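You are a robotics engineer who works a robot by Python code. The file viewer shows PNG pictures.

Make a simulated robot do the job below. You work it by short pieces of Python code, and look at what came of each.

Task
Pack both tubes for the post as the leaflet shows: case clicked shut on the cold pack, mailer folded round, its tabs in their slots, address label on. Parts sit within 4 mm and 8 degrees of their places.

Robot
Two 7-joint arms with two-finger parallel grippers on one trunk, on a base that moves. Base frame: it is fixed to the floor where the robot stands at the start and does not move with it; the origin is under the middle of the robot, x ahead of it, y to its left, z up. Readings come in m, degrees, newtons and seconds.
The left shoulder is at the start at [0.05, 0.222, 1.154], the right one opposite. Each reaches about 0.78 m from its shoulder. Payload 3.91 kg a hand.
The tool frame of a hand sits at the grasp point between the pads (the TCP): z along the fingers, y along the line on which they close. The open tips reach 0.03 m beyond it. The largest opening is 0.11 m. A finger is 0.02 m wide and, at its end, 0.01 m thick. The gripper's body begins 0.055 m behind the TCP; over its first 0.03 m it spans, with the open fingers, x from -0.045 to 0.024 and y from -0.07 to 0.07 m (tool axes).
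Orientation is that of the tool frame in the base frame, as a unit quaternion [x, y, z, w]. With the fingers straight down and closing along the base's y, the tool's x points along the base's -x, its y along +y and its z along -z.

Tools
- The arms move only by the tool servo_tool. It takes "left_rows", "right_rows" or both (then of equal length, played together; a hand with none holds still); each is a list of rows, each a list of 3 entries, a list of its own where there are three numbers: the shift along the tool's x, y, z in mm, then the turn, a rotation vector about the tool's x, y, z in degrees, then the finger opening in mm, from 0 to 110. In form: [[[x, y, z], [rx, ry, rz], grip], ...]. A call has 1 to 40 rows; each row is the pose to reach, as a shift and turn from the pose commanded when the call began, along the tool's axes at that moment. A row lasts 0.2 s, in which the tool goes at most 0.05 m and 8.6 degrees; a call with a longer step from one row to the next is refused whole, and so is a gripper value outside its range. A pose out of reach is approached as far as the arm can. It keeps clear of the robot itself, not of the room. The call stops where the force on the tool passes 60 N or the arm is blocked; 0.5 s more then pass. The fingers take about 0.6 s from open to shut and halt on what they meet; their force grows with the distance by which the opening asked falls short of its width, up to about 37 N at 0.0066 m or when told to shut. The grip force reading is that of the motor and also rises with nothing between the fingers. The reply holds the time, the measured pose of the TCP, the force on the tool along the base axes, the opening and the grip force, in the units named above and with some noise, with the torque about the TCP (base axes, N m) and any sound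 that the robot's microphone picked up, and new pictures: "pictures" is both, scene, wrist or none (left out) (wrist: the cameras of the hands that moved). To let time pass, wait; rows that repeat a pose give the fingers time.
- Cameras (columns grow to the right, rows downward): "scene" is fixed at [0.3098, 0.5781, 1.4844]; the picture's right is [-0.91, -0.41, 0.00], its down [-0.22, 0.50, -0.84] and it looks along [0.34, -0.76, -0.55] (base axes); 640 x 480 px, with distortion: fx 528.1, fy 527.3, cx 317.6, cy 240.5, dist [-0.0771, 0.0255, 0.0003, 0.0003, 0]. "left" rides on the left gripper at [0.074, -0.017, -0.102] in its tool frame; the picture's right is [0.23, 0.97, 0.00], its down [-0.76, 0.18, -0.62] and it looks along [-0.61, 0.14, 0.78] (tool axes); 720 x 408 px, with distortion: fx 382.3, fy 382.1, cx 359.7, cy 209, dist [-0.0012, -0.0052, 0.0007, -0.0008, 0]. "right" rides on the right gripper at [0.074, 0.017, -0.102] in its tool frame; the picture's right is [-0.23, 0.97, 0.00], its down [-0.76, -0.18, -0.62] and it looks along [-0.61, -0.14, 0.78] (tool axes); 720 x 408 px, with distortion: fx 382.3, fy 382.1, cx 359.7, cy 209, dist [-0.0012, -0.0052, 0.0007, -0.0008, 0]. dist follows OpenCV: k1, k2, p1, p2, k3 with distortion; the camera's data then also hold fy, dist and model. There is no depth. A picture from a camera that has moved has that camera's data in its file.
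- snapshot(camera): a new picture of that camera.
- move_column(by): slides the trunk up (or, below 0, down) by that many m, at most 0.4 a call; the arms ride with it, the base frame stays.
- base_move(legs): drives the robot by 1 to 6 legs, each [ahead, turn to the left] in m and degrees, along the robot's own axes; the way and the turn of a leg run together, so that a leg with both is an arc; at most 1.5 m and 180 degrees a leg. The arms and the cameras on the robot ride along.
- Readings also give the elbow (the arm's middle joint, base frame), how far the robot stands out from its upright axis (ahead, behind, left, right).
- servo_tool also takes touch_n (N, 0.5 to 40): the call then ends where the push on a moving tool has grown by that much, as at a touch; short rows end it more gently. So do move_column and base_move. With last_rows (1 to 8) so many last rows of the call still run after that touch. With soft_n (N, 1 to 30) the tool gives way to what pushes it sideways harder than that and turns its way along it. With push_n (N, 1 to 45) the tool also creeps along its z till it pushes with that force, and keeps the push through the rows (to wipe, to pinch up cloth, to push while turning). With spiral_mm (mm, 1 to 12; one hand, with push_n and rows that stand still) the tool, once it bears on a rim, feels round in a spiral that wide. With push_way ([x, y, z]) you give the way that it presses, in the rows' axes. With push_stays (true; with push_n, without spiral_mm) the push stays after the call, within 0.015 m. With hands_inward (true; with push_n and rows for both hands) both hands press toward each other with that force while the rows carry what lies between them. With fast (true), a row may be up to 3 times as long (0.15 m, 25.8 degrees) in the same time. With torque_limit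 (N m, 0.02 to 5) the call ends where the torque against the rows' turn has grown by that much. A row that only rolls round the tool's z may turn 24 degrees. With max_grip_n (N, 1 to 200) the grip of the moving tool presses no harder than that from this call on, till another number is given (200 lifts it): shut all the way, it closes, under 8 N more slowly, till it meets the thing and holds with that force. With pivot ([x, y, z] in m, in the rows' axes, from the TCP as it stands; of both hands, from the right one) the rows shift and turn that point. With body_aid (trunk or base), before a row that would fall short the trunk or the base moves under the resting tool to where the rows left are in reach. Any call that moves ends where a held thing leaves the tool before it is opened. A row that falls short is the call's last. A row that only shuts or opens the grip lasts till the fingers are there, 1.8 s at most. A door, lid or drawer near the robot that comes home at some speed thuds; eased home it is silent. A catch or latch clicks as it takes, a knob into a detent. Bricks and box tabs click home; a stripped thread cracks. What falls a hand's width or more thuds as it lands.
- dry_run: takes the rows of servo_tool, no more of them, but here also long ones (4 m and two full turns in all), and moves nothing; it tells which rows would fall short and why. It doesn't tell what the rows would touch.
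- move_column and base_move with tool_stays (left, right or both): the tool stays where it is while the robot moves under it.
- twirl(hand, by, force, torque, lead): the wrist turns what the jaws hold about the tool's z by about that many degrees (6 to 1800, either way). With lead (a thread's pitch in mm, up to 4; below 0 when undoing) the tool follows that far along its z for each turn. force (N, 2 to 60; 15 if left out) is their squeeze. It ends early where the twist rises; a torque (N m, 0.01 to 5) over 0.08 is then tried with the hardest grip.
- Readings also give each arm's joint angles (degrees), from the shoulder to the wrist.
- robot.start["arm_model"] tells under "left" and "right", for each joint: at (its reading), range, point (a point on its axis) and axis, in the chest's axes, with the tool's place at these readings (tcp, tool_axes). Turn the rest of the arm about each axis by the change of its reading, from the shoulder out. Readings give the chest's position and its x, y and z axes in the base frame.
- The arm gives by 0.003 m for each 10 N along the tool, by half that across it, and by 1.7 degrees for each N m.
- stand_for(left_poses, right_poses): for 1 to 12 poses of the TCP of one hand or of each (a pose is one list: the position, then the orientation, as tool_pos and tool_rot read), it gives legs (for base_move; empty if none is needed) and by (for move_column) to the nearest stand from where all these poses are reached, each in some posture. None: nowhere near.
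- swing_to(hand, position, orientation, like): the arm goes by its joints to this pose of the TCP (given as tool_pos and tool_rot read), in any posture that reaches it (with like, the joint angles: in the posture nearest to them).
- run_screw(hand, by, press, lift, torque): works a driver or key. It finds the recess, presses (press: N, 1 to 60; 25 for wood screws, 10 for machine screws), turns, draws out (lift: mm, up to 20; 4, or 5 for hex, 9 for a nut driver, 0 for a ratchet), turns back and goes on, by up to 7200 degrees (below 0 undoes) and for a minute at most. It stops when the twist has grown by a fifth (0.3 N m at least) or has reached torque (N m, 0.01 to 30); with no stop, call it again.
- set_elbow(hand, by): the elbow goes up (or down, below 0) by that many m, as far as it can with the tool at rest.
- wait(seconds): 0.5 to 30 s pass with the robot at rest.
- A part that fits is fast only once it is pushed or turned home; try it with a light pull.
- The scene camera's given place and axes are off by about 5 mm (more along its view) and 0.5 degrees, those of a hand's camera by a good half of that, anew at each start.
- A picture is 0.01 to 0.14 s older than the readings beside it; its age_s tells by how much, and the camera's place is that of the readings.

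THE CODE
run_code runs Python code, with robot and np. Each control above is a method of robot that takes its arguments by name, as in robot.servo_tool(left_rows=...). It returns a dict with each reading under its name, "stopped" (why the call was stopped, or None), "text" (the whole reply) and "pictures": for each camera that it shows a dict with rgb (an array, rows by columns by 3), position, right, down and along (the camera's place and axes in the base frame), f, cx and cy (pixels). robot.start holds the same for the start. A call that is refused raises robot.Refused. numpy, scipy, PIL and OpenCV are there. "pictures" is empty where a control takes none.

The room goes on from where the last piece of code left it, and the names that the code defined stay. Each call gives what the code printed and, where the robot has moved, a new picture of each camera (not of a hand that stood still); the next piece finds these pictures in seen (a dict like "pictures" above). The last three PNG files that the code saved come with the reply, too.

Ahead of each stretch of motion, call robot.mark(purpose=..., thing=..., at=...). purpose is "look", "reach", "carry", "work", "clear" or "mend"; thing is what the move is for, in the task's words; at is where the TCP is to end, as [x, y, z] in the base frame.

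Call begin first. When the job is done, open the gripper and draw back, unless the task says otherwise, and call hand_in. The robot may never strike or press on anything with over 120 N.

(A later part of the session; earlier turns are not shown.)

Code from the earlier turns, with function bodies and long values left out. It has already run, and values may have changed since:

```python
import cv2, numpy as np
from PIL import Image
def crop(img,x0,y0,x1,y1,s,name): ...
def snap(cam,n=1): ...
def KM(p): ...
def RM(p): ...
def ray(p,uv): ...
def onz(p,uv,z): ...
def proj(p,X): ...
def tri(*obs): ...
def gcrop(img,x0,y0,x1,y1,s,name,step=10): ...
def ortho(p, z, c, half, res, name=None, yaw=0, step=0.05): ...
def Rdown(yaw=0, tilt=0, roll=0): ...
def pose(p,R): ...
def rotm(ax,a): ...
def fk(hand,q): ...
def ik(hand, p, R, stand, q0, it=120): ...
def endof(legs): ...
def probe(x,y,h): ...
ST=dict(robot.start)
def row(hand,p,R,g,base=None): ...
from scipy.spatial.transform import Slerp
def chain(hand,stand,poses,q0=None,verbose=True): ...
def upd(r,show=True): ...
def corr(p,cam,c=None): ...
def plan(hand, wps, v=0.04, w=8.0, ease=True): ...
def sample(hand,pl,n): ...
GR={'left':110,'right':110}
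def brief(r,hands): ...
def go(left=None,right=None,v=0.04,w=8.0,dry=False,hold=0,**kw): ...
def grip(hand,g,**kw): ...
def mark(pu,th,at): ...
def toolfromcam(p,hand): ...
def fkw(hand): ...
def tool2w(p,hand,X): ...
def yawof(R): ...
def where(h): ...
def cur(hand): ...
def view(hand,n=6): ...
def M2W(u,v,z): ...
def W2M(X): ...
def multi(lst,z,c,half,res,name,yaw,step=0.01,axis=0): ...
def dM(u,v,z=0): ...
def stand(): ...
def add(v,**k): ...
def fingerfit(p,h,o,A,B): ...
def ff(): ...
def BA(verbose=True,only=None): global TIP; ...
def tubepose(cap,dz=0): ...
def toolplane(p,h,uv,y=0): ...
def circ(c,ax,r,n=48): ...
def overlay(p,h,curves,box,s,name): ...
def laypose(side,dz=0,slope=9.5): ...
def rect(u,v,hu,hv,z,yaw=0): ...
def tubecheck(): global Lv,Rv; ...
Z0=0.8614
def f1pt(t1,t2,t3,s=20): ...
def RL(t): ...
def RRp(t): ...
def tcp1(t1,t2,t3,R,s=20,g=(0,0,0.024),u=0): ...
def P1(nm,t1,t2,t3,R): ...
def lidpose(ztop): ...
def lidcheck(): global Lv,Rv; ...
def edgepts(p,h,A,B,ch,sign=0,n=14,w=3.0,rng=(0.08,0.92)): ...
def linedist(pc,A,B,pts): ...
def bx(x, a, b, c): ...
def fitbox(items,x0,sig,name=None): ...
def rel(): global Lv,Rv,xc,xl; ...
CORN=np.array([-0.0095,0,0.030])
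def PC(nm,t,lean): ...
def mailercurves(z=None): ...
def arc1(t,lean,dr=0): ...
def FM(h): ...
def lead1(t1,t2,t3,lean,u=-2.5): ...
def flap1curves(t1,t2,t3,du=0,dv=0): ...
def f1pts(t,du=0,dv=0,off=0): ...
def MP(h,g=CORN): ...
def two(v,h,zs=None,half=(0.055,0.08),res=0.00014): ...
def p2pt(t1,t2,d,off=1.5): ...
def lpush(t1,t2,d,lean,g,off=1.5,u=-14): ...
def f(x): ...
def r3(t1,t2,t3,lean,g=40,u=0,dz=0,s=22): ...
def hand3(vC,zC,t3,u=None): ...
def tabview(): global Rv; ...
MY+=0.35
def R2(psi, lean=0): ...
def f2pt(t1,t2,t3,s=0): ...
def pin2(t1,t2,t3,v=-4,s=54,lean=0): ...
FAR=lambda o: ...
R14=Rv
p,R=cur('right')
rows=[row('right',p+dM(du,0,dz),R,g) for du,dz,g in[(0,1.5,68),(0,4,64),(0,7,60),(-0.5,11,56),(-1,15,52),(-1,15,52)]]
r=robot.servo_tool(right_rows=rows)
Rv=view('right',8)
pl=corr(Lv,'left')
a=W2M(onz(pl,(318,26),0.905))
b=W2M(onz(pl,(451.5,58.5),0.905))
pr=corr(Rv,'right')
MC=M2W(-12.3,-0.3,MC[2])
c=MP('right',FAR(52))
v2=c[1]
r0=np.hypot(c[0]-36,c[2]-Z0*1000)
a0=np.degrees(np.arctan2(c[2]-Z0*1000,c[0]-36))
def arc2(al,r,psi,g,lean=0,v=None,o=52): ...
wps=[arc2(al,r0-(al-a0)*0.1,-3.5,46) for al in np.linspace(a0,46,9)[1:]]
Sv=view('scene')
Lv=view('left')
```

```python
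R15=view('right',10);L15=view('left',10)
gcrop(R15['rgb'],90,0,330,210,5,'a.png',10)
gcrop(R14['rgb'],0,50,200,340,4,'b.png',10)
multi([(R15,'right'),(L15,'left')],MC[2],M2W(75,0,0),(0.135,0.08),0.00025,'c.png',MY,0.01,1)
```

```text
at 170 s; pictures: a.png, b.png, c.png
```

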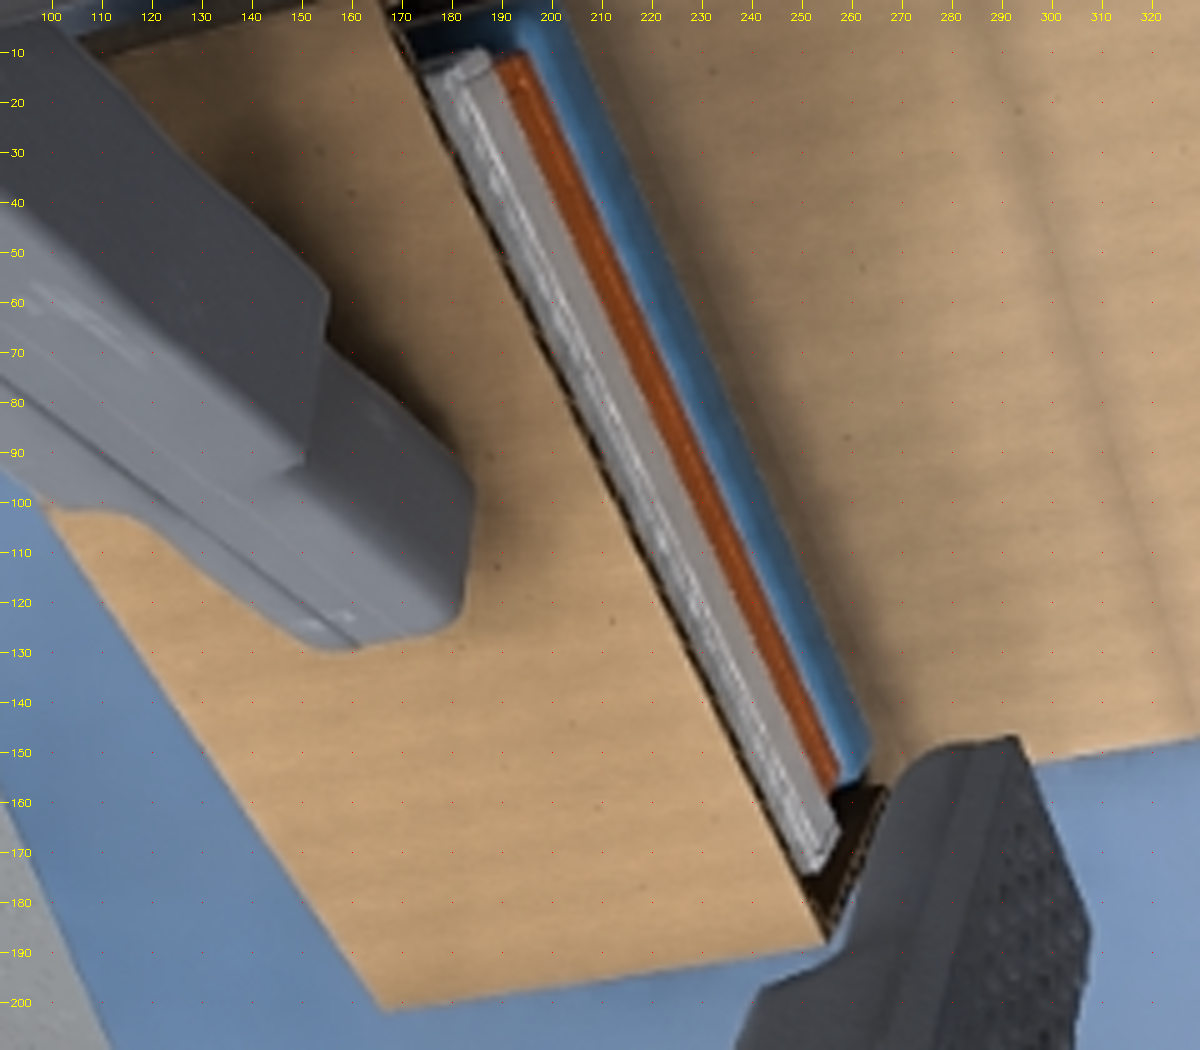

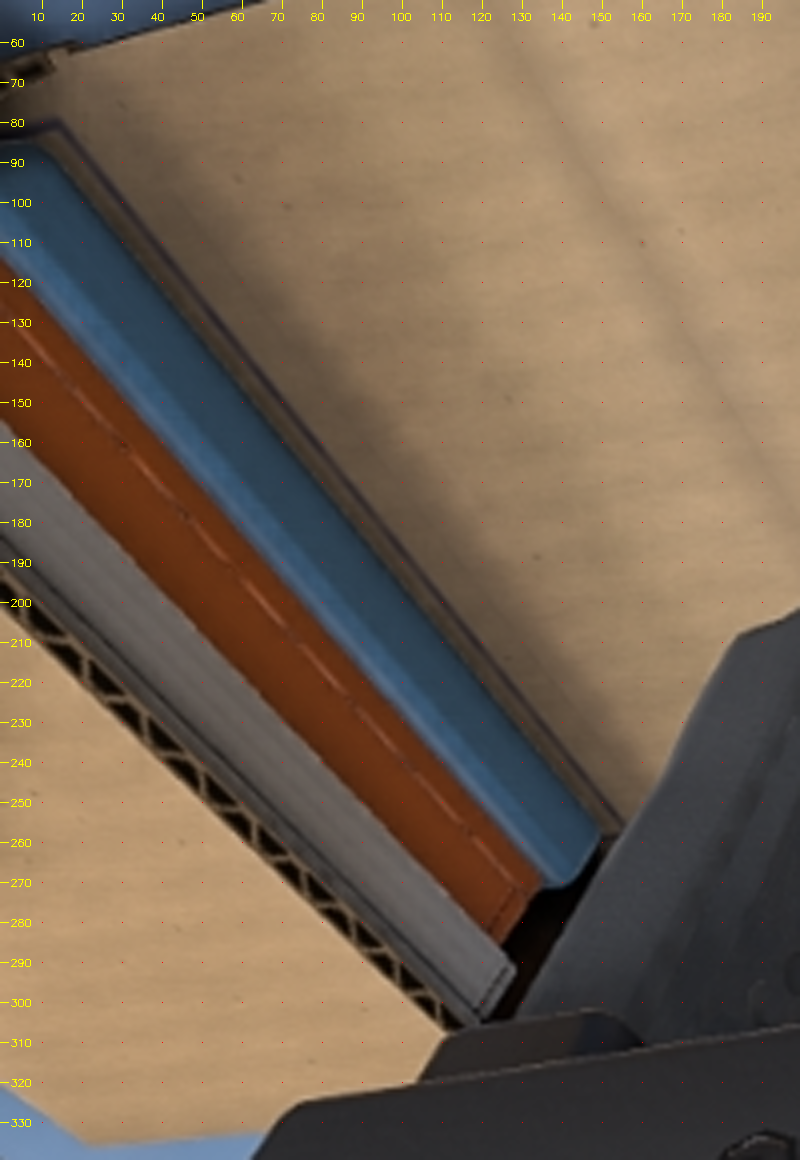

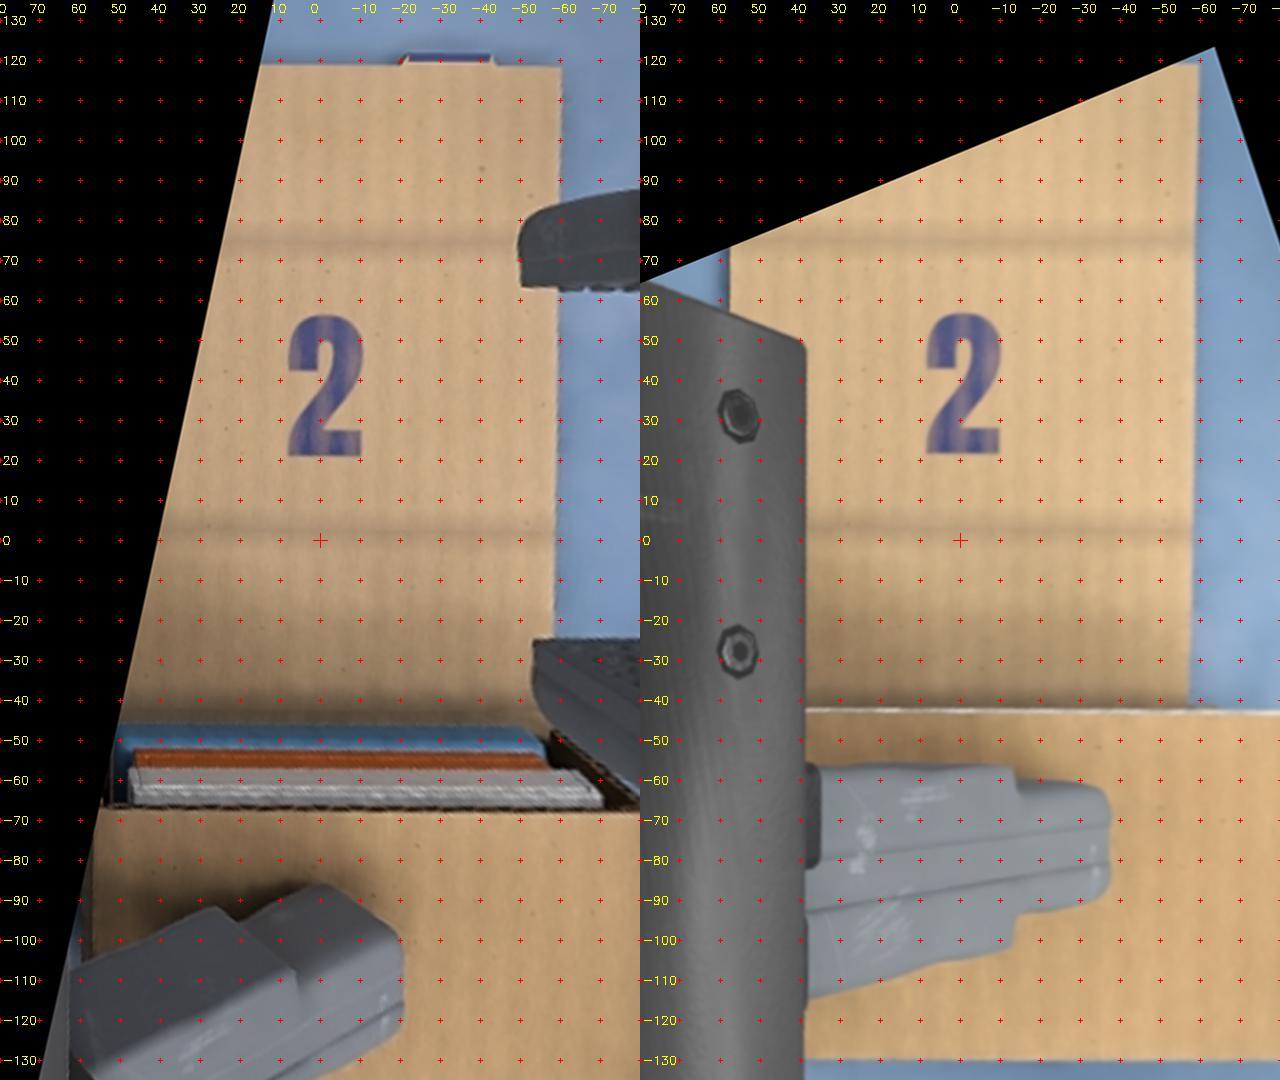

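```python
import inspect
MC=M2W(-3.7,0.3,MC[2]); MY-=0.55
print(MC,MY)
S16=view('scene',8);R16=view('right',8);L16=view('left',8)
Image.fromarray(cv2.resize(S16['rgb'],None,fx=2,fy=2,interpolation=cv2.INTER_CUBIC)).save('s.png')
cv=mailercurves()[:1]+[np.array([M2W(u,v,MC[2]) for u,v in[(34,58),(-43,58),(-43,-66),(36,-66),(36,-58),(197.5,-58),(197.5,58),(34,58)]])]+[rect(0,0,33.7,58,0.905)]
overlay(R16,'right',cv,(0,0,720,408),2,'r.png')
overlay(L16,'left',cv,(0,0,720,408),2,'l.png')
print(ST.keys())
```

```text
[ 0.5805 -0.2989  0.8629] 18.56155116938958
dict_keys(['stopped', 'text', 't', 'left_tool_pos', 'left_tool_rot', 'left_wrist_force', 'left_wrist_torque', 'left_opening', 'left_finger_force', 'left_joint angles', 'left_elbow', 'right_tool_pos', 'right_tool_rot', 'right_wrist_force', 'right_wrist_torque', 'right_opening', 'right_finger_force', 'right_joint angles', 'right_elbow', 'trunk travel left (down, up)', 'robot x, y, heading', 'stands out', 'chest position', 'chest axes', 'pictures', 'arm_model', "left joints allow a turn about the tool's z of", 'left_mean force', 'right_mean force', 'stopped in row 9 (left hand)', "right joints allow a turn about the tool's z of", 'stopped in row 8 (right hand)', 'stopped in row 7 (right hand)', 'stopped in row 5 (right hand)', 'the right tool went since the first touch', 'heard', 'right_still pressing with', 'stopped in row 11 (left hand)', 'stopped in row 11 (right hand)', 'stopped in row 6 (left hand)', 'left_still pressing with'])
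at 170 s; pictures: s.png, r.png, l.png
```

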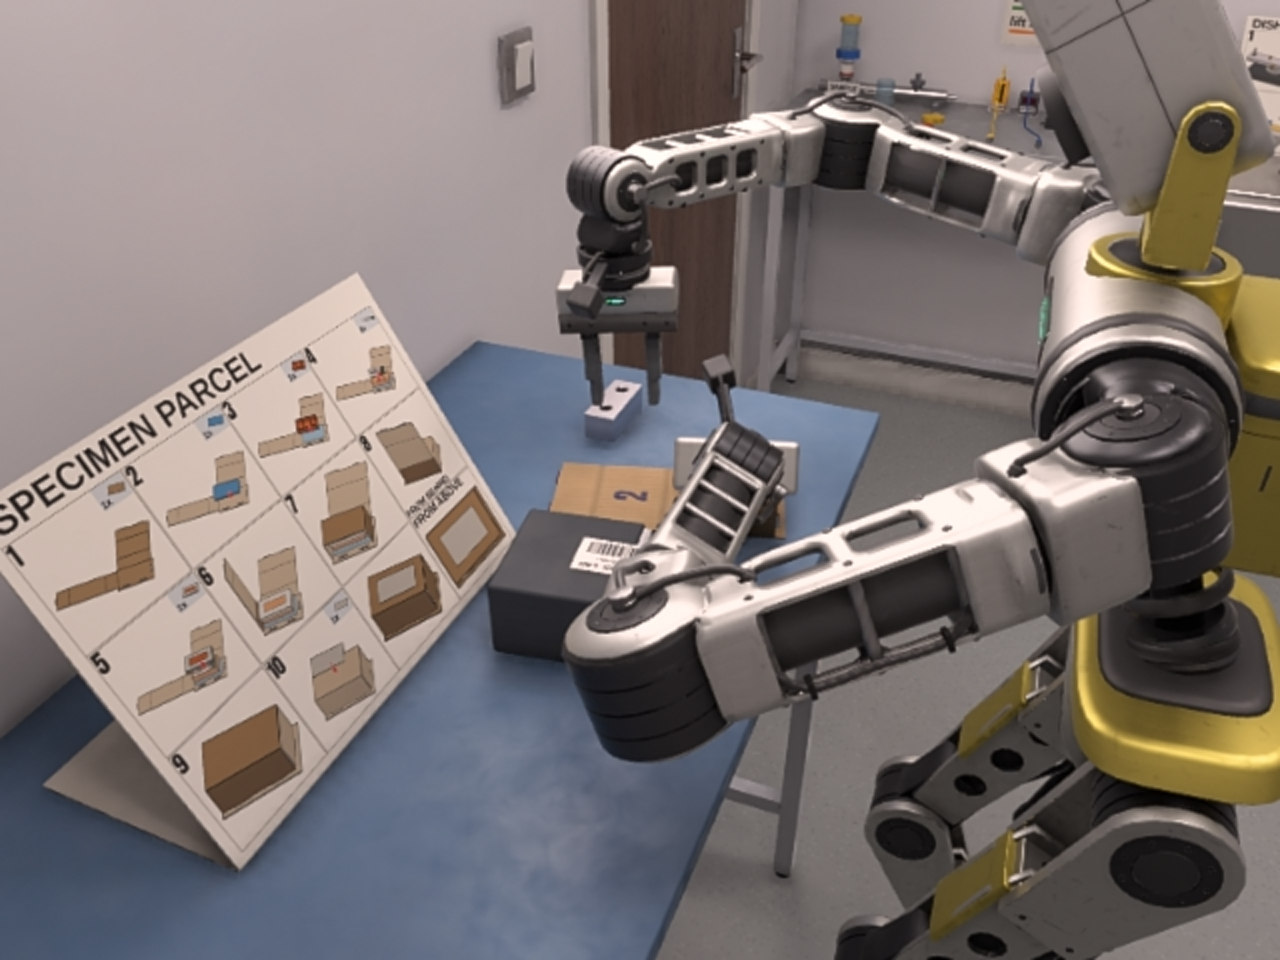

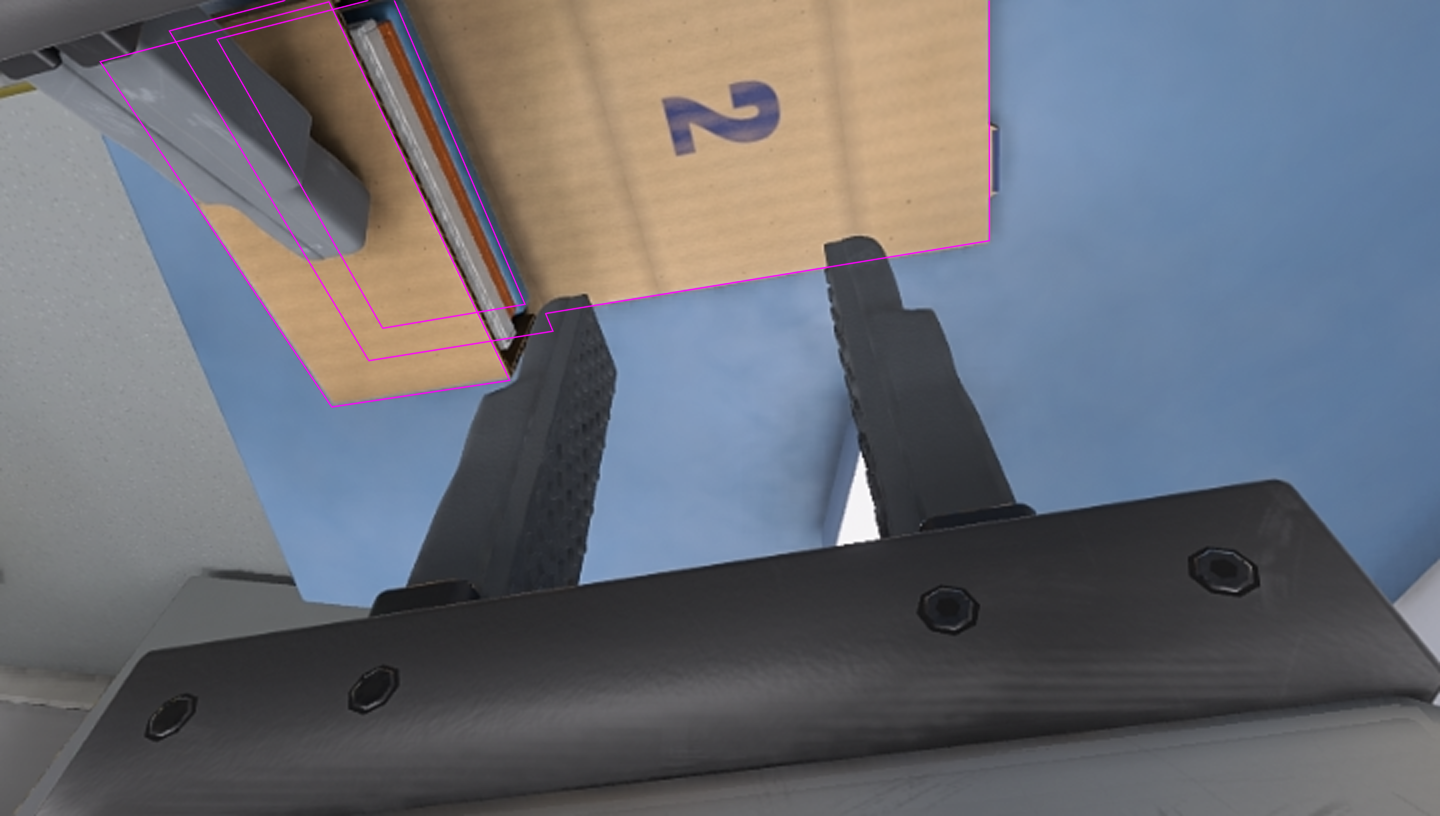

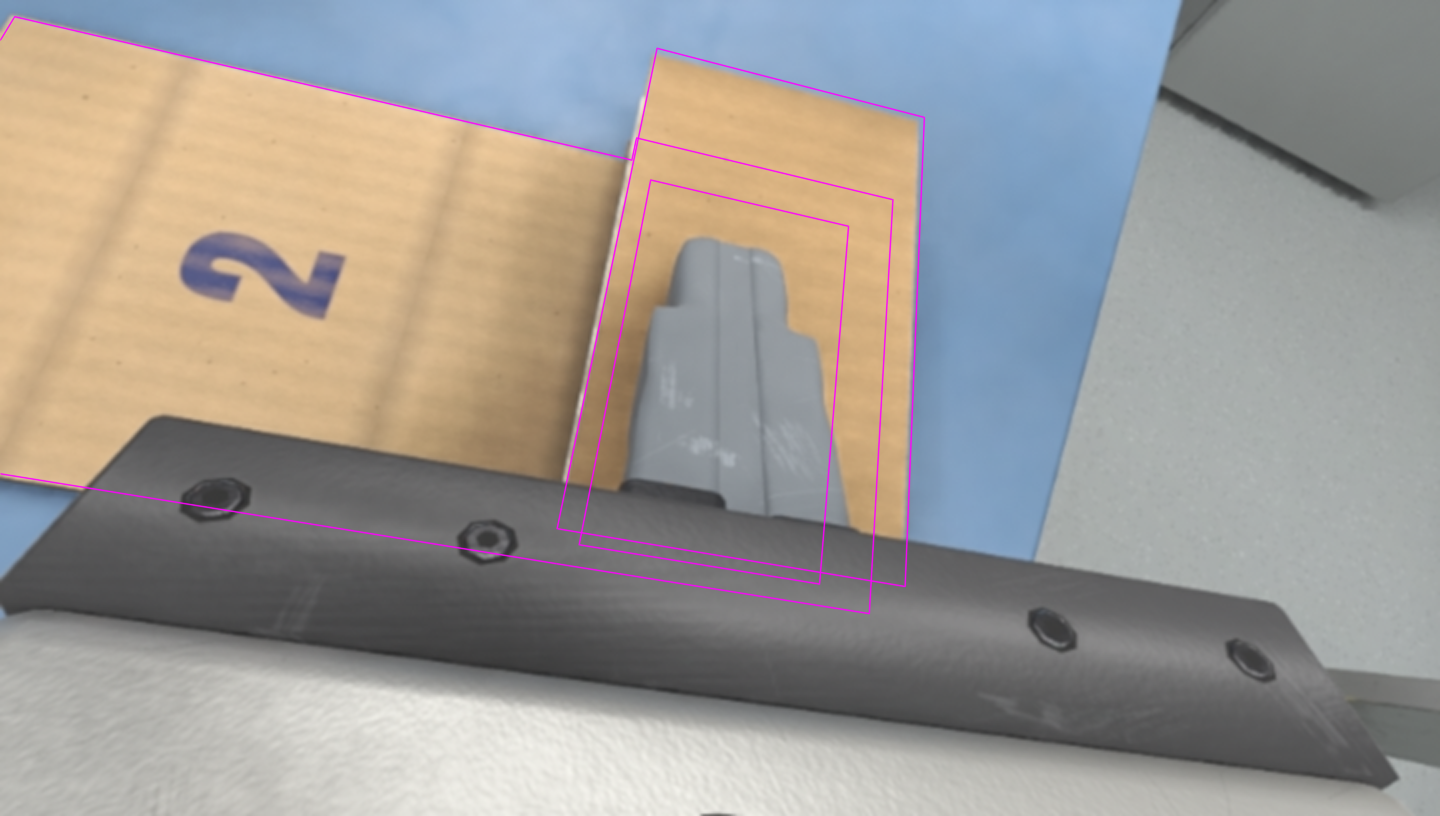

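```python
def line(u,z,v0=-51,v1=51): return np.array([M2W(u,v0,z),M2W(u,v1,z)])
gcrop(R16['rgb'],150,0,290,200,6,'a.png',20)
overlay(R16,'right',[line(28.75+4.5,0.8749),line(28.75+4.5,0.8629),line(29.3+5,0.898),line(26.9+5,0.8749,-48,48)],(150,0,290,200),6,'b.png')
Image.fromarray(np.concatenate([np.array(Image.open('a.png')),np.array(Image.open('b.png'))],1)).save('a.png')
multi([(S16,'scene')],0.892,M2W(100,-50,0.892),(0.16,0.2),0.0005,'b.png',MY,0.02)
for nm,P in dict(d1=(0.599,-0.021),d2=(0.618,-0.131),d3=(0.705,0.001),d4=(0.724,-0.11),rack=(0.775,-0.40),l1=(0.773,-0.15),lab=(0.5786,-0.1014)).items(): print(nm,W2M(np.r_[P,0.9]))
for uv in [(292,207),(310,190),(321,193),(304,210)]: print(W2M(onz(corr(S16,'scene'),uv,0.892)))
am=robot.start['arm_model']
for h in('left','right'): print(h,[j['range'] for j in am[h]['joints']] if 'joints' in am[h] else am[h]);print(ST[h+'_joint angles'])
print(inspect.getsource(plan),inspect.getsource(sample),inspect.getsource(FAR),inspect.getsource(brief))
print(R2(0).as_matrix().T@np.array([dM(1000,0),dM(0,1000),[0,0,1]]).T, RL(58).as_matrix().T@np.array([dM(1000,0),dM(0,1000),[0,0,1]]).T)
```

```text
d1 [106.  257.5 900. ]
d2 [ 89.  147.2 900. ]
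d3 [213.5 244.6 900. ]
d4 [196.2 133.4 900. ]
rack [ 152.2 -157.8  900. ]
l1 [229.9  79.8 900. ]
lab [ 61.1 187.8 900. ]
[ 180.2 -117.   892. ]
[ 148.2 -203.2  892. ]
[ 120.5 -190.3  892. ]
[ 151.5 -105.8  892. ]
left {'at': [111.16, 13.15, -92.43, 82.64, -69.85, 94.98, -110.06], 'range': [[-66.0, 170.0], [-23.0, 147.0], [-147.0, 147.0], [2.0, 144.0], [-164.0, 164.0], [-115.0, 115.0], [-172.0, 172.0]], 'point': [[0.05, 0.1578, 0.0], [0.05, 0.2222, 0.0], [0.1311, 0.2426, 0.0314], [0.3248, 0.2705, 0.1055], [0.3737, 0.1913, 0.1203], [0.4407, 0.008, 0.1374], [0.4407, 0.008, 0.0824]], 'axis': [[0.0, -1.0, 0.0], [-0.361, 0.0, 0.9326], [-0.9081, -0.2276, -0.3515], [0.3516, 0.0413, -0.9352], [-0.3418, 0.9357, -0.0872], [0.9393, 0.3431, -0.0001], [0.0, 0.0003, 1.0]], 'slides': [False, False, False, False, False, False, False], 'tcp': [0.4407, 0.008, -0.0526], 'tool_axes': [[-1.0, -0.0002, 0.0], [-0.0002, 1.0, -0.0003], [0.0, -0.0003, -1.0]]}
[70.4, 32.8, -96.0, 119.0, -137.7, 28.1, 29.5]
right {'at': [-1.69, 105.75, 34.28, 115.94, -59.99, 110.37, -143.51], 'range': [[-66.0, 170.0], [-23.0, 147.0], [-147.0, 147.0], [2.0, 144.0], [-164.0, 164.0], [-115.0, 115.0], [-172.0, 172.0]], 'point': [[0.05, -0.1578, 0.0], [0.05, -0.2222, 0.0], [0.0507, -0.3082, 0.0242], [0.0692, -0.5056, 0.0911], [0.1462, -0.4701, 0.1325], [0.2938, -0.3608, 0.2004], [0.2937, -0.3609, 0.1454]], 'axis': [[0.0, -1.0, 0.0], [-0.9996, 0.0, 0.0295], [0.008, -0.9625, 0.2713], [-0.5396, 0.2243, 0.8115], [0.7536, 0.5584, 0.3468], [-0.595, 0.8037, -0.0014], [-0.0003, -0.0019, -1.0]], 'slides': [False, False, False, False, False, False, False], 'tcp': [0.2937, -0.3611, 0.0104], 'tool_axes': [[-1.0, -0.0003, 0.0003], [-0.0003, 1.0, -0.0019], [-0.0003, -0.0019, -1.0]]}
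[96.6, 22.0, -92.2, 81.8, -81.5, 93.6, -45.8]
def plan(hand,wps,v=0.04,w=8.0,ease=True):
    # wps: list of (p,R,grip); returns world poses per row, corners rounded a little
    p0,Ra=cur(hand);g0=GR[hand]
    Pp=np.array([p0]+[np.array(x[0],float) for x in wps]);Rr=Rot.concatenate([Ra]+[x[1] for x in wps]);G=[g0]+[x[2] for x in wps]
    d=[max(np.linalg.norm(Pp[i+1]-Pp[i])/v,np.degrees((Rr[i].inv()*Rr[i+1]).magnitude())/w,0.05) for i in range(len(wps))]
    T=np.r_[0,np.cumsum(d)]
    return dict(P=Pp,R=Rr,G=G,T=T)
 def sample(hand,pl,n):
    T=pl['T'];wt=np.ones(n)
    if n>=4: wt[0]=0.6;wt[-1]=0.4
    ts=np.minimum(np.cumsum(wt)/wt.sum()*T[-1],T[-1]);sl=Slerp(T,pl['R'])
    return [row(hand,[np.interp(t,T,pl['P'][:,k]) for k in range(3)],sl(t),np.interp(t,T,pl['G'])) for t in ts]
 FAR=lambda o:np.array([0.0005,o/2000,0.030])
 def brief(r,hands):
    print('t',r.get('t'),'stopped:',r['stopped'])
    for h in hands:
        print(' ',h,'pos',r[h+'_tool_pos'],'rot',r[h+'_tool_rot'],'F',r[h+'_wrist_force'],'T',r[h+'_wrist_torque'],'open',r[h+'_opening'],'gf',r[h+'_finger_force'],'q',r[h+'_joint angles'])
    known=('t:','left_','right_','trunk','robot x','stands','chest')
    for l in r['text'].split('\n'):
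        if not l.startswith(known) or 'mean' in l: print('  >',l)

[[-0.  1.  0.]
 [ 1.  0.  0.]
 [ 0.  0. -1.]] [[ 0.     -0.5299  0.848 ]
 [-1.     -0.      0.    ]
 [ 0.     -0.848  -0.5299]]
at 170 s; pictures: a.png, b.png
```

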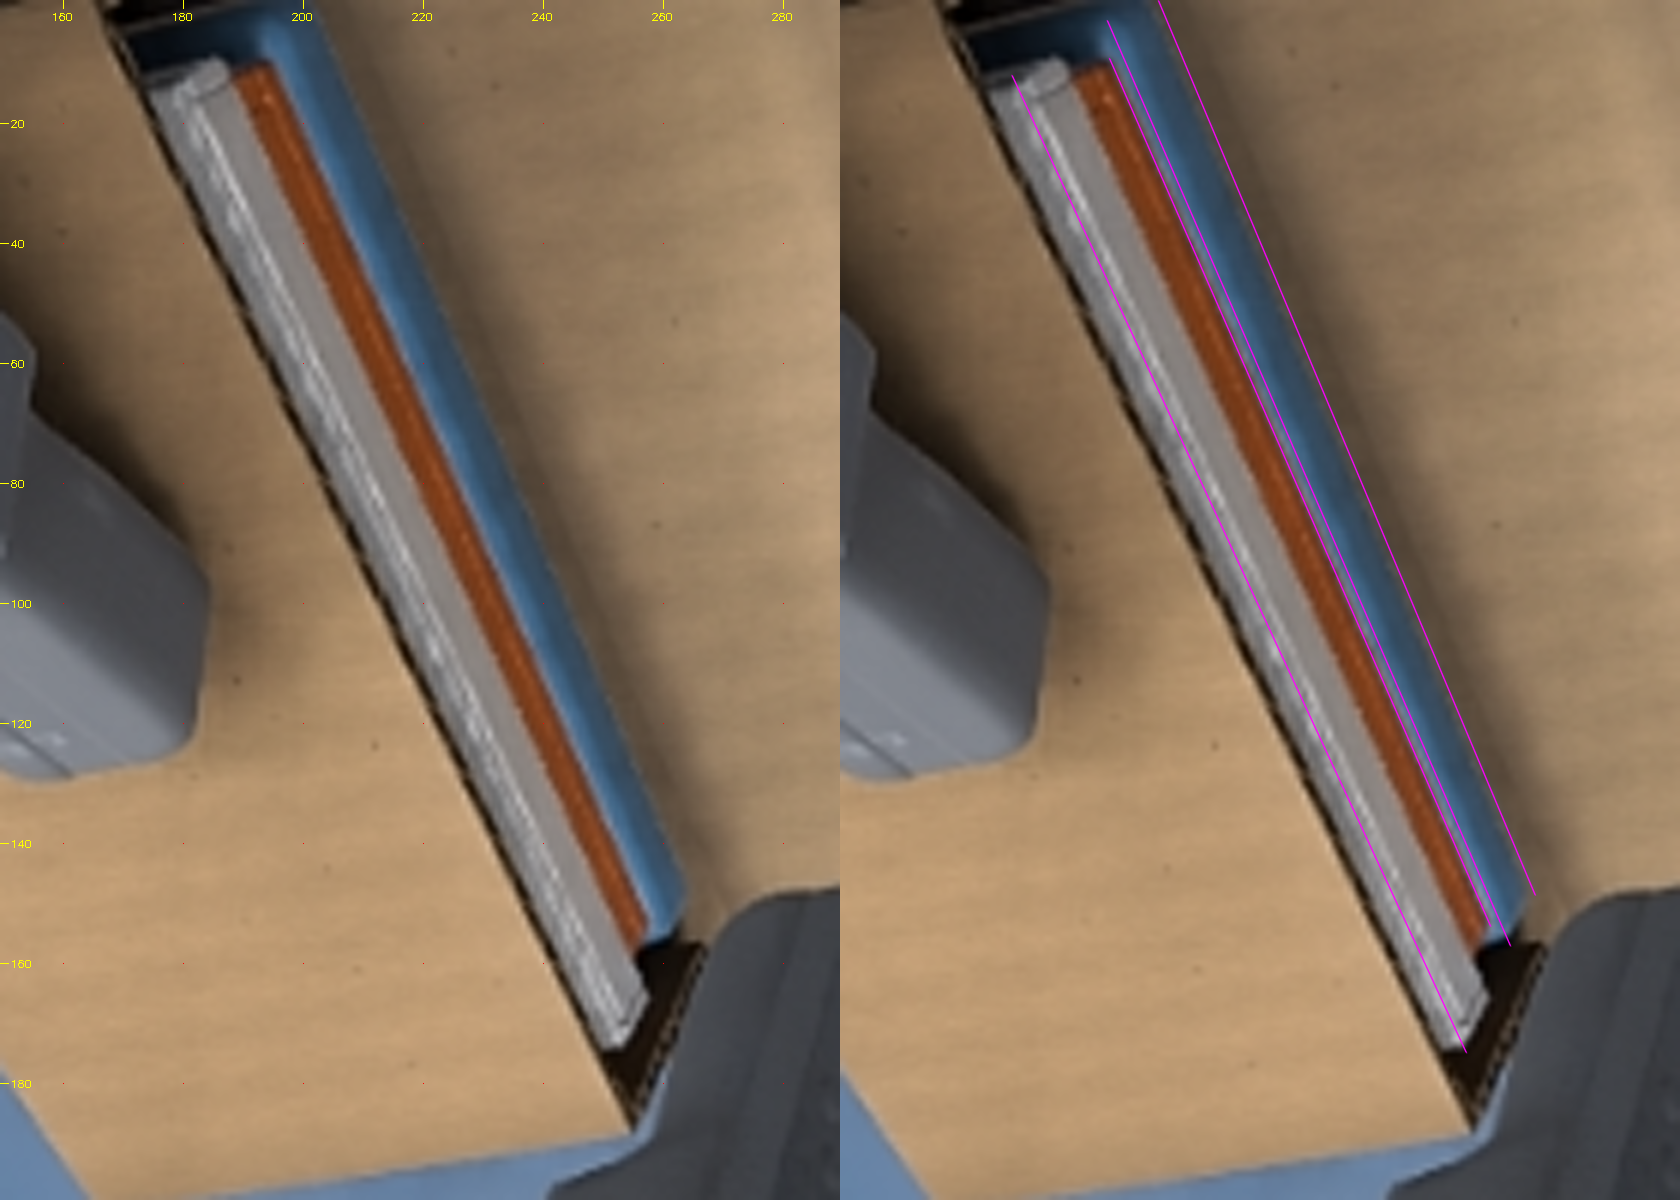

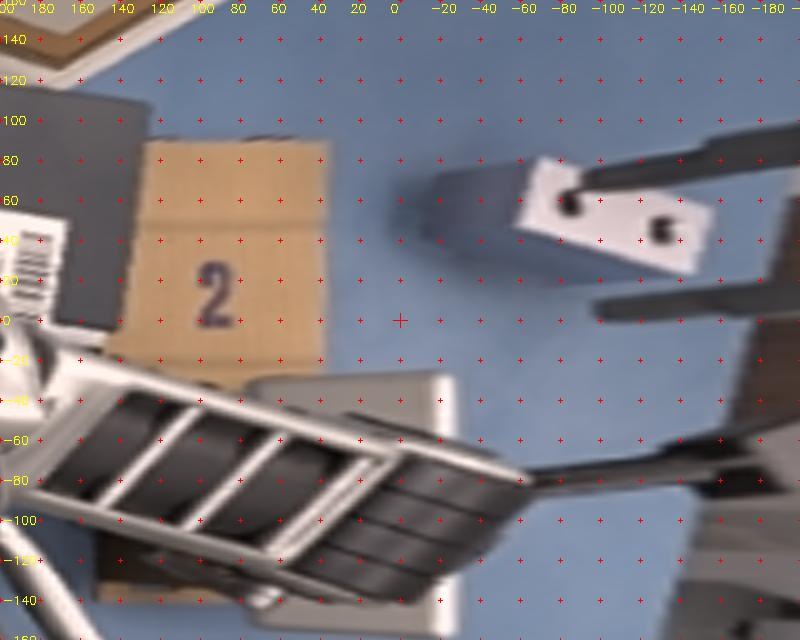

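```python
def Lpose(u,v,z,lean,g=CORN):
    R=RL(lean);return M2W(u,v,z)-R.apply(g),R
def Rsleeve(psi,dz=0,du=0,dv=0,zt=0.8695):
    R=R2(psi);o=67.4*np.cos(np.radians(psi))+3*abs(np.sin(np.radians(psi)))
    uf=33.7+(0.902-zt)*1000*np.tan(np.radians(psi))
    return M2W(uf+du,dv,zt+dz)-R.apply(FAR(o)),R
def handpts(p,R,o=0,side='left'):
    P=[]
    for x in np.linspace(-45,24,5):
        for y in np.linspace(-70,70,9):
            for z in(-55,-70,-85,-110): P.append((x,y,z))
    for a in np.linspace(0,2*np.pi,12):
        for z in(-130,-160,-190): P.append((42*np.cos(a),42*np.sin(a),z))
    cy=-17 if side=='left' else 17
    for dx in(-16,16):
        for dy in(-20,20):
            for dz in(-25,8): P.append((74+dx,cy+dy,-102+dz))
    for s in(-1,1):
        for z,t in((30,10),(12,16),(-20,20),(-55,22)):
            for x in(-10,10):
                for y in(o/2,o/2+t): P.append((x,s*y,z))
    return p+R.apply(np.array(P)/1000)
DC=np.array([(0.599,-0.021),(0.618,-0.131),(0.724,-0.11),(0.705,0.001)])
def dispdist(P):
    c=DC.mean(0);ex=DC[2]-DC[1];ex/=np.linalg.norm(ex);ey=np.array([-ex[1],ex[0]])
    Q=np.c_[(P[:,:2]-c)@ex,(P[:,:2]-c)@ey,P[:,2]]
    d1=np.linalg.norm(np.maximum(np.c_[abs(Q[:,0])-0.055,abs(Q[:,1])-0.057,Q[:,2]-0.935],0),axis=1)
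    d2=np.linalg.norm(np.maximum(np.c_[abs(Q[:,0]+0.07)-0.02,abs(Q[:,1])-0.03,Q[:,2]-0.937],0),axis=1)
    return round(min(d1.min(),d2.min())*1000,1)
from scipy.spatial.distance import cdist
def hh(l,r,ol=0,orr=0): return round(cdist(handpts(*l,ol,'left'),handpts(*r,orr,'right')).min()*1000,1)
print(MP('left'),W2M(cur('right')[0]))
Ls=[Lpose(14,35,0.925,58),Lpose(60,55,0.945,58),Lpose(125,62,0.925,46)]
for l in Ls: print(dispdist(handpts(*l)))
print('under',[dispdist(handpts(*Lpose(140,v,z,38))) for v,z in((48,0.885),(48,0.875),(31,0.875),(31,0.864))])
chain('left',stand(),[(str(i),*l) for i,l in enumerate(Ls)]+[('under',*Lpose(140,31,0.875,38)),('up',*Lpose(60,5,0.96,55)),('over',*Lpose(-5,-3,0.912,55))])
chain('right',stand(),[('above',*Rsleeve(-7.3,0.045)),('grip',*Rsleeve(-7.3)),('lift',*Rsleeve(-7.3,0.06,10,-28)),('press',M2W(-15,-28,0.905)-R2(50).apply([0,-0.008,0.03]),R2(50))])
Ra=Rsleeve(-7.3,0.045)
pl=plan('left',[(*l,0) for l in Ls]);pr=plan('right',[(cur('right')[0]+[0,0,-0.002],cur('right')[1],50),(Ra[0]+[0,0,0.02],Ra[1],90),(*Ra,90)])
def at(pl,s):
    t=s*pl['T'][-1];return np.array([np.interp(t,pl['T'],pl['P'][:,k]) for k in range(3)]),Slerp(pl['T'],pl['R'])(t)
print([hh(at(pl,s),at(pr,s),0,90) for s in np.linspace(0,1,11)])
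print([dispdist(handpts(*at(pl,s))) for s in np.linspace(0,1,11)])
```

```text
[ 11.1  11.6 904.9] [ 123.1   -3.3 1006.3]
15.9
24.9
23.5
under [np.float64(4.5), np.float64(0.0), np.float64(9.3), np.float64(3.1)]
   left 0 [  55.   37.  -76.  123. -124.   41.    9.] err 0.000 max 0.000 [0.44 0.19 1.02]
   left 1 [  59.   41.  -72.  118. -108.   40.   -4.] err 0.000 max 0.000 [0.44 0.2  1.04]
   left 2 [ 68.  36. -75. 103. -97.  50. -15.] err 0.000 max 0.000 [0.47 0.18 1.07]
   left under [ 70.  25. -82.  90. -99.  52. -15.] err 0.000 max 0.000 [0.5  0.14 1.06]
   left up [  69.   31.  -78.  112. -111.   42.    5.] err 0.000 max 0.000 [0.49 0.16 1.06]
   left over [  56.   27.  -78.  119. -131.   46.   15.] err 0.000 max 0.000 [0.47 0.14 1.  ]
   right above [  99.   35. -103.  113.  -80.   83.  -29.] err 0.000 max 0.000 [ 0.54 -0.57  1.19]
   right grip [  90.   34. -103.  112.  -88.   82.  -28.] err 0.000 max 0.000 [ 0.54 -0.57  1.15]
   right lift [ 100.   38. -102.  111.  -79.   86.  -34.] err 0.000 max 0.000 [ 0.53 -0.59  1.19]
   right press [  79.   58. -115.  143. -163.   79.    4.] err 0.090 max 0.090 [ 0.46 -0.66  1.12]
[np.float64(48.2), np.float64(47.2), np.float64(37.4), np.float64(23.5), np.float64(12.1), np.float64(23.1), np.float64(23.3), np.float64(12.2), np.float64(31.3), np.float64(40.4), np.float64(28.8)]
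[np.float64(15.7), np.float64(13.8), np.float64(15.8), np.float64(17.3), np.float64(17.3), np.float64(21.6), np.float64(24.8), np.float64(24.5), np.float64(24.1), np.float64(23.8), np.float64(23.5)]
at 170 s; pictures: none, as the robot has not moved
```

```python
def flappts(t1,t2,t3,du=0,dv=0):
    P=[];a=np.radians([t1,t2,t3]);u,z=36,Z0*1000
    for ang,L in zip(a,(45,72,47.5)):
        for s in np.linspace(0,L,int(L/4)):
            for v in np.linspace(-58,58,24): P.append(M2W(u+s*np.cos(ang)+du,v+dv,(z+s*np.sin(ang))/1000))
        u+=L*np.cos(ang);z+=L*np.sin(ang)
    return np.array(P)
def boxes(o,side):
    cy=-17 if side=='left' else 17
    B=[((-45,-70,-115),(24,70,-55)),((-42,-42,-200),(42,42,-115)),((58,cy-20,-127),(90,cy+20,-94)),((20,cy-8,-135),(70,cy+8,-105))]
    for z0,z1,t in((12,30,10.5),(-20,12,18),(-55,-20,22)):
        B+=[((-10,o/2,z0),(10.5,o/2+t,z1)),((-10,-o/2-t,z0),(10.5,-o/2,z1))]
    return np.array(B,float)
def hdist(p,R,o,side,P,per=False):
    Q=R.inv().apply(P-p)*1000;B=boxes(o,side)
    d=[]
    for lo,hi in B:
        e=np.maximum(lo-Q,Q-hi);d.append((np.linalg.norm(np.maximum(e,0),axis=1)+np.minimum(e.max(1),0)).min())
    return np.round(d,1) if per else round(float(min(d)),1)
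def handpts(p,R,o=0,side='left'):
    P=[]
    for lo,hi in boxes(o,side):
        g=np.meshgrid(*[np.linspace(lo[k],hi[k],max(2,int((hi[k]-lo[k])/9)+1)) for k in range(3)]);P.append(np.stack([x.ravel() for x in g],1))
    return p+R.apply(np.concatenate(P)/1000)
def hh(l,r,ol=0,orr=0): return hdist(*r,orr,'right',handpts(*l,ol,'left'))
def lowcorner(R):
    C=np.array([(x,y,0.030) for x in(-0.0095,0.0105) for y in(-0.007,0.007)]);return C[np.argmin(R.apply(C)[:,2])]
for psi,lean in((30,0),(35,-20),(45,-25),(45,-35),(55,-35),(50,-45)):
    R=R2(psi,lean);p=M2W(10-22,-28,0.905)-R.apply(lowcorner(R))
    print(psi,lean,[hdist(p,R,0,'right',flappts(90,t,t,10,-28)) for t in(110,120,130,135,140,145,150)])
    chain('right',stand(),[('grip',*Rsleeve(-7.3,0.04,10,-28)),('press',p,R)])
Ls=[Lpose(14,45,0.928,58),Lpose(40,70,0.945,58)]
pl=plan('left',[(*l,0) for l in Ls]);pr=plan('right',[(Ra[0]+dM(15,-8,25),Ra[1],90),(*Ra,90)])
print([hh(at(pl,s),at(pr,s),0,90) for s in np.linspace(0,1,11)])
print([dispdist(handpts(*at(pl,s))) for s in np.linspace(0,1,11)])
```

```text
30 0 [-4.9, -6.7, -4.9, -6.5, -8.1, -6.5, -8.1]
   right grip [  98.   38. -104.  111.  -81.   84.  -34.] err 0.000 max 0.000 [ 0.53 -0.58  1.18]
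   right press [  86.   51. -101.  143. -133.   78.   -7.] err 0.001 max 0.001 [ 0.49 -0.64  1.14]
35 -20 [-0.2, -14.8, -14.8, -13.5, -11.4, -8.4, -8.9]
   right grip [  98.   38. -104.  111.  -81.   84.  -34.] err 0.000 max 0.000 [ 0.53 -0.58  1.18]
   right press [  70.   71.  -89.  142. -129.   49.  -31.] err 0.000 max 0.000 [ 0.4  -0.7   1.12]
45 -25 [13.2, -4.1, -11.1, -11.5, -11.1, -9.9, -8.6]
   right grip [  98.   38. -104.  111.  -81.   84.  -34.] err 0.000 max 0.000 [ 0.53 -0.58  1.18]
   right press [  57.   78.  -84.  143. -142.   34.  -32.] err 0.001 max 0.001 [ 0.36 -0.71  1.11]
45 -35 [11.4, -5.3, -13.0, -13.4, -13.0, -11.9, -10.0]
   right grip [  98.   38. -104.  111.  -81.   84.  -34.] err 0.000 max 0.000 [ 0.53 -0.58  1.18]
   right press [  62.   81.  -90.  137. -113.   20.  -61.] err 0.000 max 0.000 [ 0.35 -0.72  1.12]
55 -35 [26.1, 7.6, -4.6, -6.4, -7.5, -7.9, -7.5]
   right grip [  98.   38. -104.  111.  -81.   84.  -34.] err 0.000 max 0.000 [ 0.53 -0.58  1.18]
   right press [  42.   83.  -76.  138. -139.   11.  -48.] err 0.000 max 0.000 [ 0.34 -0.72  1.12]
50 -45 [17.4, 0.6, -8.4, -9.4, -9.7, -9.4, -8.6]
   right grip [  98.   38. -104.  111.  -81.   84.  -34.] err 0.000 max 0.000 [ 0.53 -0.58  1.18]
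   right press [  52.   82.  -83.  130.  -56.   16. -124.] err 0.000 max 0.000 [ 0.35 -0.72  1.12]
[48.2, 48.8, 40.8, 36.7, 26.4, 17.0, 19.5, 25.2, 30.4, 32.3, 39.7]
[np.float64(13.4), np.float64(12.9), np.float64(12.7), np.float64(12.8), np.float64(13.3), np.float64(14.1), np.float64(12.5), np.float64(14.6), np.float64(18.1), np.float64(21.5), np.float64(24.9)]
at 170 s; pictures: none, as the robot has not moved
```

```python
MC0,MY0=MC.copy(),MY
MC=M2W(14,-20,MC[2]);MY=MY0-12
print(MC,MY)
for lean,v,z in((55,47,0.885),(52,47,0.883),(52,80,0.905),(52,72,0.895)):
    l=Lpose(170,v,z,lean);P=handpts(*l);print(lean,v,z,dispdist(P),'max x',P[P[:,0].argmax()].round(3))
chain('left',stand(),[('out',*Lpose(170,80,0.905,52)),('under',*Lpose(170,47,0.883,52)),('up',*Lpose(80,35,0.99,55)),('up2',*Lpose(-10,25,0.99,55)),('over',*Lpose(-15,25,0.912,55))])
for psi,lean in((35,-20),(45,-25),(45,-35),(50,-35),(50,-45),(55,-45)):
    R=R2(psi,lean);p=M2W(-27,0,0.905)-R.apply(lowcorner(R))
    print(psi,lean,[hdist(p,R,0,'right',flappts(90,t,t+8)) for t in(100,105,110,115,120,125)])
    chain('right',stand(),[('grip',*Rsleeve(-7.3,0.04)),('press',p,R)])
for psi,yw in((30,0),(35,20),(40,30),(45,40)):
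    R=Rdown(MY+180+yw,psi*-1);p=M2W(-22,0,0.905)-R.apply(lowcorner(R))
    print('B',psi,yw,W2M(p+R.apply([0,0,-0.135])),[hdist(p,R,0,'right',flappts(90,t,t+8)) for t in(100,105,110,115,120,125,130,135)])
    chain('right',stand(),[('grip',*Rsleeve(-7.3,0.04)),('press',p,R)])
for psi,yw in((30,0),(35,20),(40,30),(45,40)):
    R=Rdown(MY+yw,psi);p=M2W(-22,0,0.905)-R.apply(lowcorner(R))
    print('C',psi,yw,W2M(p+R.apply([0,0,-0.135])),[hdist(p,R,0,'right',flappts(90,t,t+8)) for t in(100,105,110,115,120,125,130,135)])
for P in[(0.7768,-0.3524),(0.7578,-0.351)]: print(W2M(np.r_[P,0.9]))
MC1,MY1=MC.copy(),MY
MC,MY=MC0.copy(),MY0
```

```text
[ 0.6001 -0.3134  0.8629] 6.561551169389581
55 47 0.885 4.1 max x [ 0.827 -0.189  0.961]
52 47 0.883 8.5 max x [ 0.828 -0.193  0.962]
52 80 0.905 6.4 max x [ 0.824 -0.16   0.984]
52 72 0.895 2.8 max x [ 0.825 -0.168  0.974]
   left out [ 73.  22. -82.  67. -62.  51. -60.] err 0.000 max 0.000 [0.51 0.12 1.08]
   left under [ 70.  16. -79.  62. -66.  51. -60.] err 0.000 max 0.000 [0.52 0.09 1.06]
   left up [ 77.  28. -79.  95. -76.  45. -30.] err 0.000 max 0.000 [0.5  0.15 1.1 ]
   left up2 [ 77.  31. -82. 115. -95.  41.  -6.] err 0.000 max 0.000 [0.5  0.16 1.1 ]
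   left over [  66.   30.  -85.  113. -103.   37.  -11.] err 0.000 max 0.000 [0.48 0.16 1.05]
35 -20 [17.0, 7.9, -1.3, -10.4, -12.2, -12.1]
   right grip [  97.   37. -103.  110.  -81.   83.  -22.] err 0.000 max 0.000 [ 0.53 -0.58  1.18]
   right press [  71.   64.  -92.  143. -143.   62.   -7.] err 0.028 max 0.028 [ 0.43 -0.68  1.11]
45 -25 [31.4, 21.9, 12.1, 2.2, -5.8, -7.3]
   right grip [  97.   37. -103.  110.  -81.   83.  -22.] err 0.000 max 0.000 [ 0.53 -0.58  1.18]
   right press [  52.   70.  -82.  143. -162.   52.   -9.] err 0.050 max 0.050 [ 0.39 -0.7   1.08]
45 -35 [29.0, 20.2, 10.9, 1.9, -7.0, -9.6]
   right grip [  97.   37. -103.  110.  -81.   83.  -22.] err 0.000 max 0.000 [ 0.53 -0.58  1.18]
   right press [  45.   77.  -76.  143. -153.   33.  -19.] err 0.010 max 0.010 [ 0.36 -0.71  1.1 ]
50 -35 [36.1, 27.3, 18.0, 8.3, -0.9, -5.1]
   right grip [  97.   37. -103.  110.  -81.   83.  -22.] err 0.000 max 0.000 [ 0.53 -0.58  1.18]
   right press [  24.   76.  -58.  143. -162.   32.  -20.] err 0.016 max 0.016 [ 0.34 -0.71  1.08]
50 -45 [33.6, 25.7, 17.1, 7.9, -0.9, -5.0]
   right grip [  97.   37. -103.  110.  -81.   83.  -22.] err 0.000 max 0.000 [ 0.53 -0.58  1.18]
   right press [  31.   80.  -66.  138. -144.   13.  -35.] err 0.000 max 0.000 [ 0.34 -0.72  1.1 ]
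55 -45 [39.7, 32.0, 23.6, 14.6, 4.9, -0.8]
   right grip [  97.   37. -103.  110.  -81.   83.  -22.] err 0.000 max 0.000 [ 0.53 -0.58  1.18]
   right press [   4.   76.  -40.  139. -145.   13.  -44.] err 0.000 max 0.000 [ 0.31 -0.72  1.07]
B 30 0 [ -96.3   -7.  1052.6] [37.7, 35.1, 31.4, 21.2, 10.8, 0.5, -3.3, -3.9]
   right grip [  97.   37. -103.  110.  -81.   83.  -22.] err 0.000 max 0.000 [ 0.53 -0.58  1.18]
   right press [  86.   46. -101.  141. -133.   86.   96.] err 0.000 max 0.000 [ 0.51 -0.62  1.14]
B 35 20 [-101.2  -36.3 1045.6] [34.4, 29.2, 20.5, 11.8, 2.7, -7.3, -11.5, -9.3]
   right grip [  97.   37. -103.  110.  -81.   83.  -22.] err 0.000 max 0.000 [ 0.53 -0.58  1.18]
   right press [  75.   58.  -93.  143. -140.   73.   70.] err 0.010 max 0.010 [ 0.46 -0.66  1.11]
B 40 30 [-104.   -55.5 1037.5] [33.5, 26.6, 18.9, 11.1, 3.1, -5.2, -14.4, -12.8]
   right grip [  97.   37. -103.  110.  -81.   83.  -22.] err 0.000 max 0.000 [ 0.53 -0.58  1.18]
   right press [  67.   65.  -87.  143. -143.   62.   56.] err 0.015 max 0.015 [ 0.42 -0.69  1.1 ]
B 45 40 [-101.7  -76.  1028.4] [30.2, 23.9, 17.3, 10.7, 3.5, -3.2, -10.5, -15.3]
   right grip [  97.   37. -103.  110.  -81.   83.  -22.] err 0.000 max 0.000 [ 0.53 -0.58  1.18]
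   right press [  61.   72.  -84.  143. -141.   47.   42.] err 0.001 max 0.001 [ 0.39 -0.7   1.1 ]
C 30 0 [ -95.4    7.  1053.1] [29.1, 19.3, 9.4, -0.8, -6.3, -5.2, -3.3, -3.9]
C 35 20 [-105.2  -22.8 1046.2] [17.0, 7.9, -0.9, -7.9, -12.2, -12.8, -11.5, -9.3]
C 40 30 [-110.4  -42.9 1038.1] [14.8, 6.0, -1.5, -9.0, -15.2, -15.2, -14.4, -12.8]
C 45 40 [-110.2  -64.9 1029.1] [12.2, 4.4, -1.3, -7.3, -14.2, -17.1, -16.6, -15.3]
[171.1 -59.  900. ]
[152.4 -55.4 900. ]
at 170 s; pictures: none, as the robot has not moved
```

```python
Ra=Rsleeve(-7.3,0.045)
mark('mend','cold pack',Rsleeve(-7.3)[0])
r=go(left=[(*l,0) for l in [Lpose(14,40,0.932,58),Lpose(45,72,0.950,58)]],right=[(Ra[0]+dM(18,-8,25),Ra[1],88),(*Ra,88)],v=0.025,max_grip_n=200)
R17=view('right');L17=view('left')
def sleevec(): return [rect(0,0,33.7,58,0.905),np.array([M2W(u,v,MC[2]) for u,v in[(34,58),(-43,58),(-43,-66),(36,-66),(36,-58),(197.5,-58),(197.5,58),(34,58)]])]
def padc(h,o):
    p,R=cur(h);return [p+R.apply(np.array([(-9.5,s*o/2,0),(-9.5,s*o/2,30),(10.5,s*o/2,30),(10.5,s*o/2,0)])/1000) for s in(-1,1)]
o=ST['right_opening']*1000
overlay(R17,'right',sleevec()+padc('right',o),(0,0,720,408),2,'r.png');overlay(L17,'left',sleevec()+padc('right',o),(0,0,720,408),2,'l.png')
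print(MP('right',FAR(o)),MP('right',FAR(-o)),MP('left'))
```

```text
t 171.5 stopped: None
  left pos [0.5939, -0.1973, 0.9725] rot [0.714, -0.51, 0.389, 0.279] F [-0.4, -0.1, -0.5] T [0.02, 0.01, 0.02] open 0.0 gf 28.9 q [87.5, 45.1, -104.2, 123.9, -113.3, 21.1, 14.9]
  right pos [0.5784, -0.2968, 0.9481] rot [0.583, 0.81, -0.05, -0.041] F [0.1, -0.1, 0.0] T [0.05, -0.03, 0.0] open 0.087 gf 0.1 q [92.4, 35.1, -96.0, 112.8, -83.2, 88.0, -27.9]
  > left joints allow a turn about the tool's z of: [240.0, -200.0]
  > right joints allow a turn about the tool's z of: [200.0, -140.0]
[ 39.3   2.5 913.3] [-47.    2.5 924.5] [ 45.6  72.1 948.5]
at 171 s; pictures: scene, right, left, r.png, l.png
```

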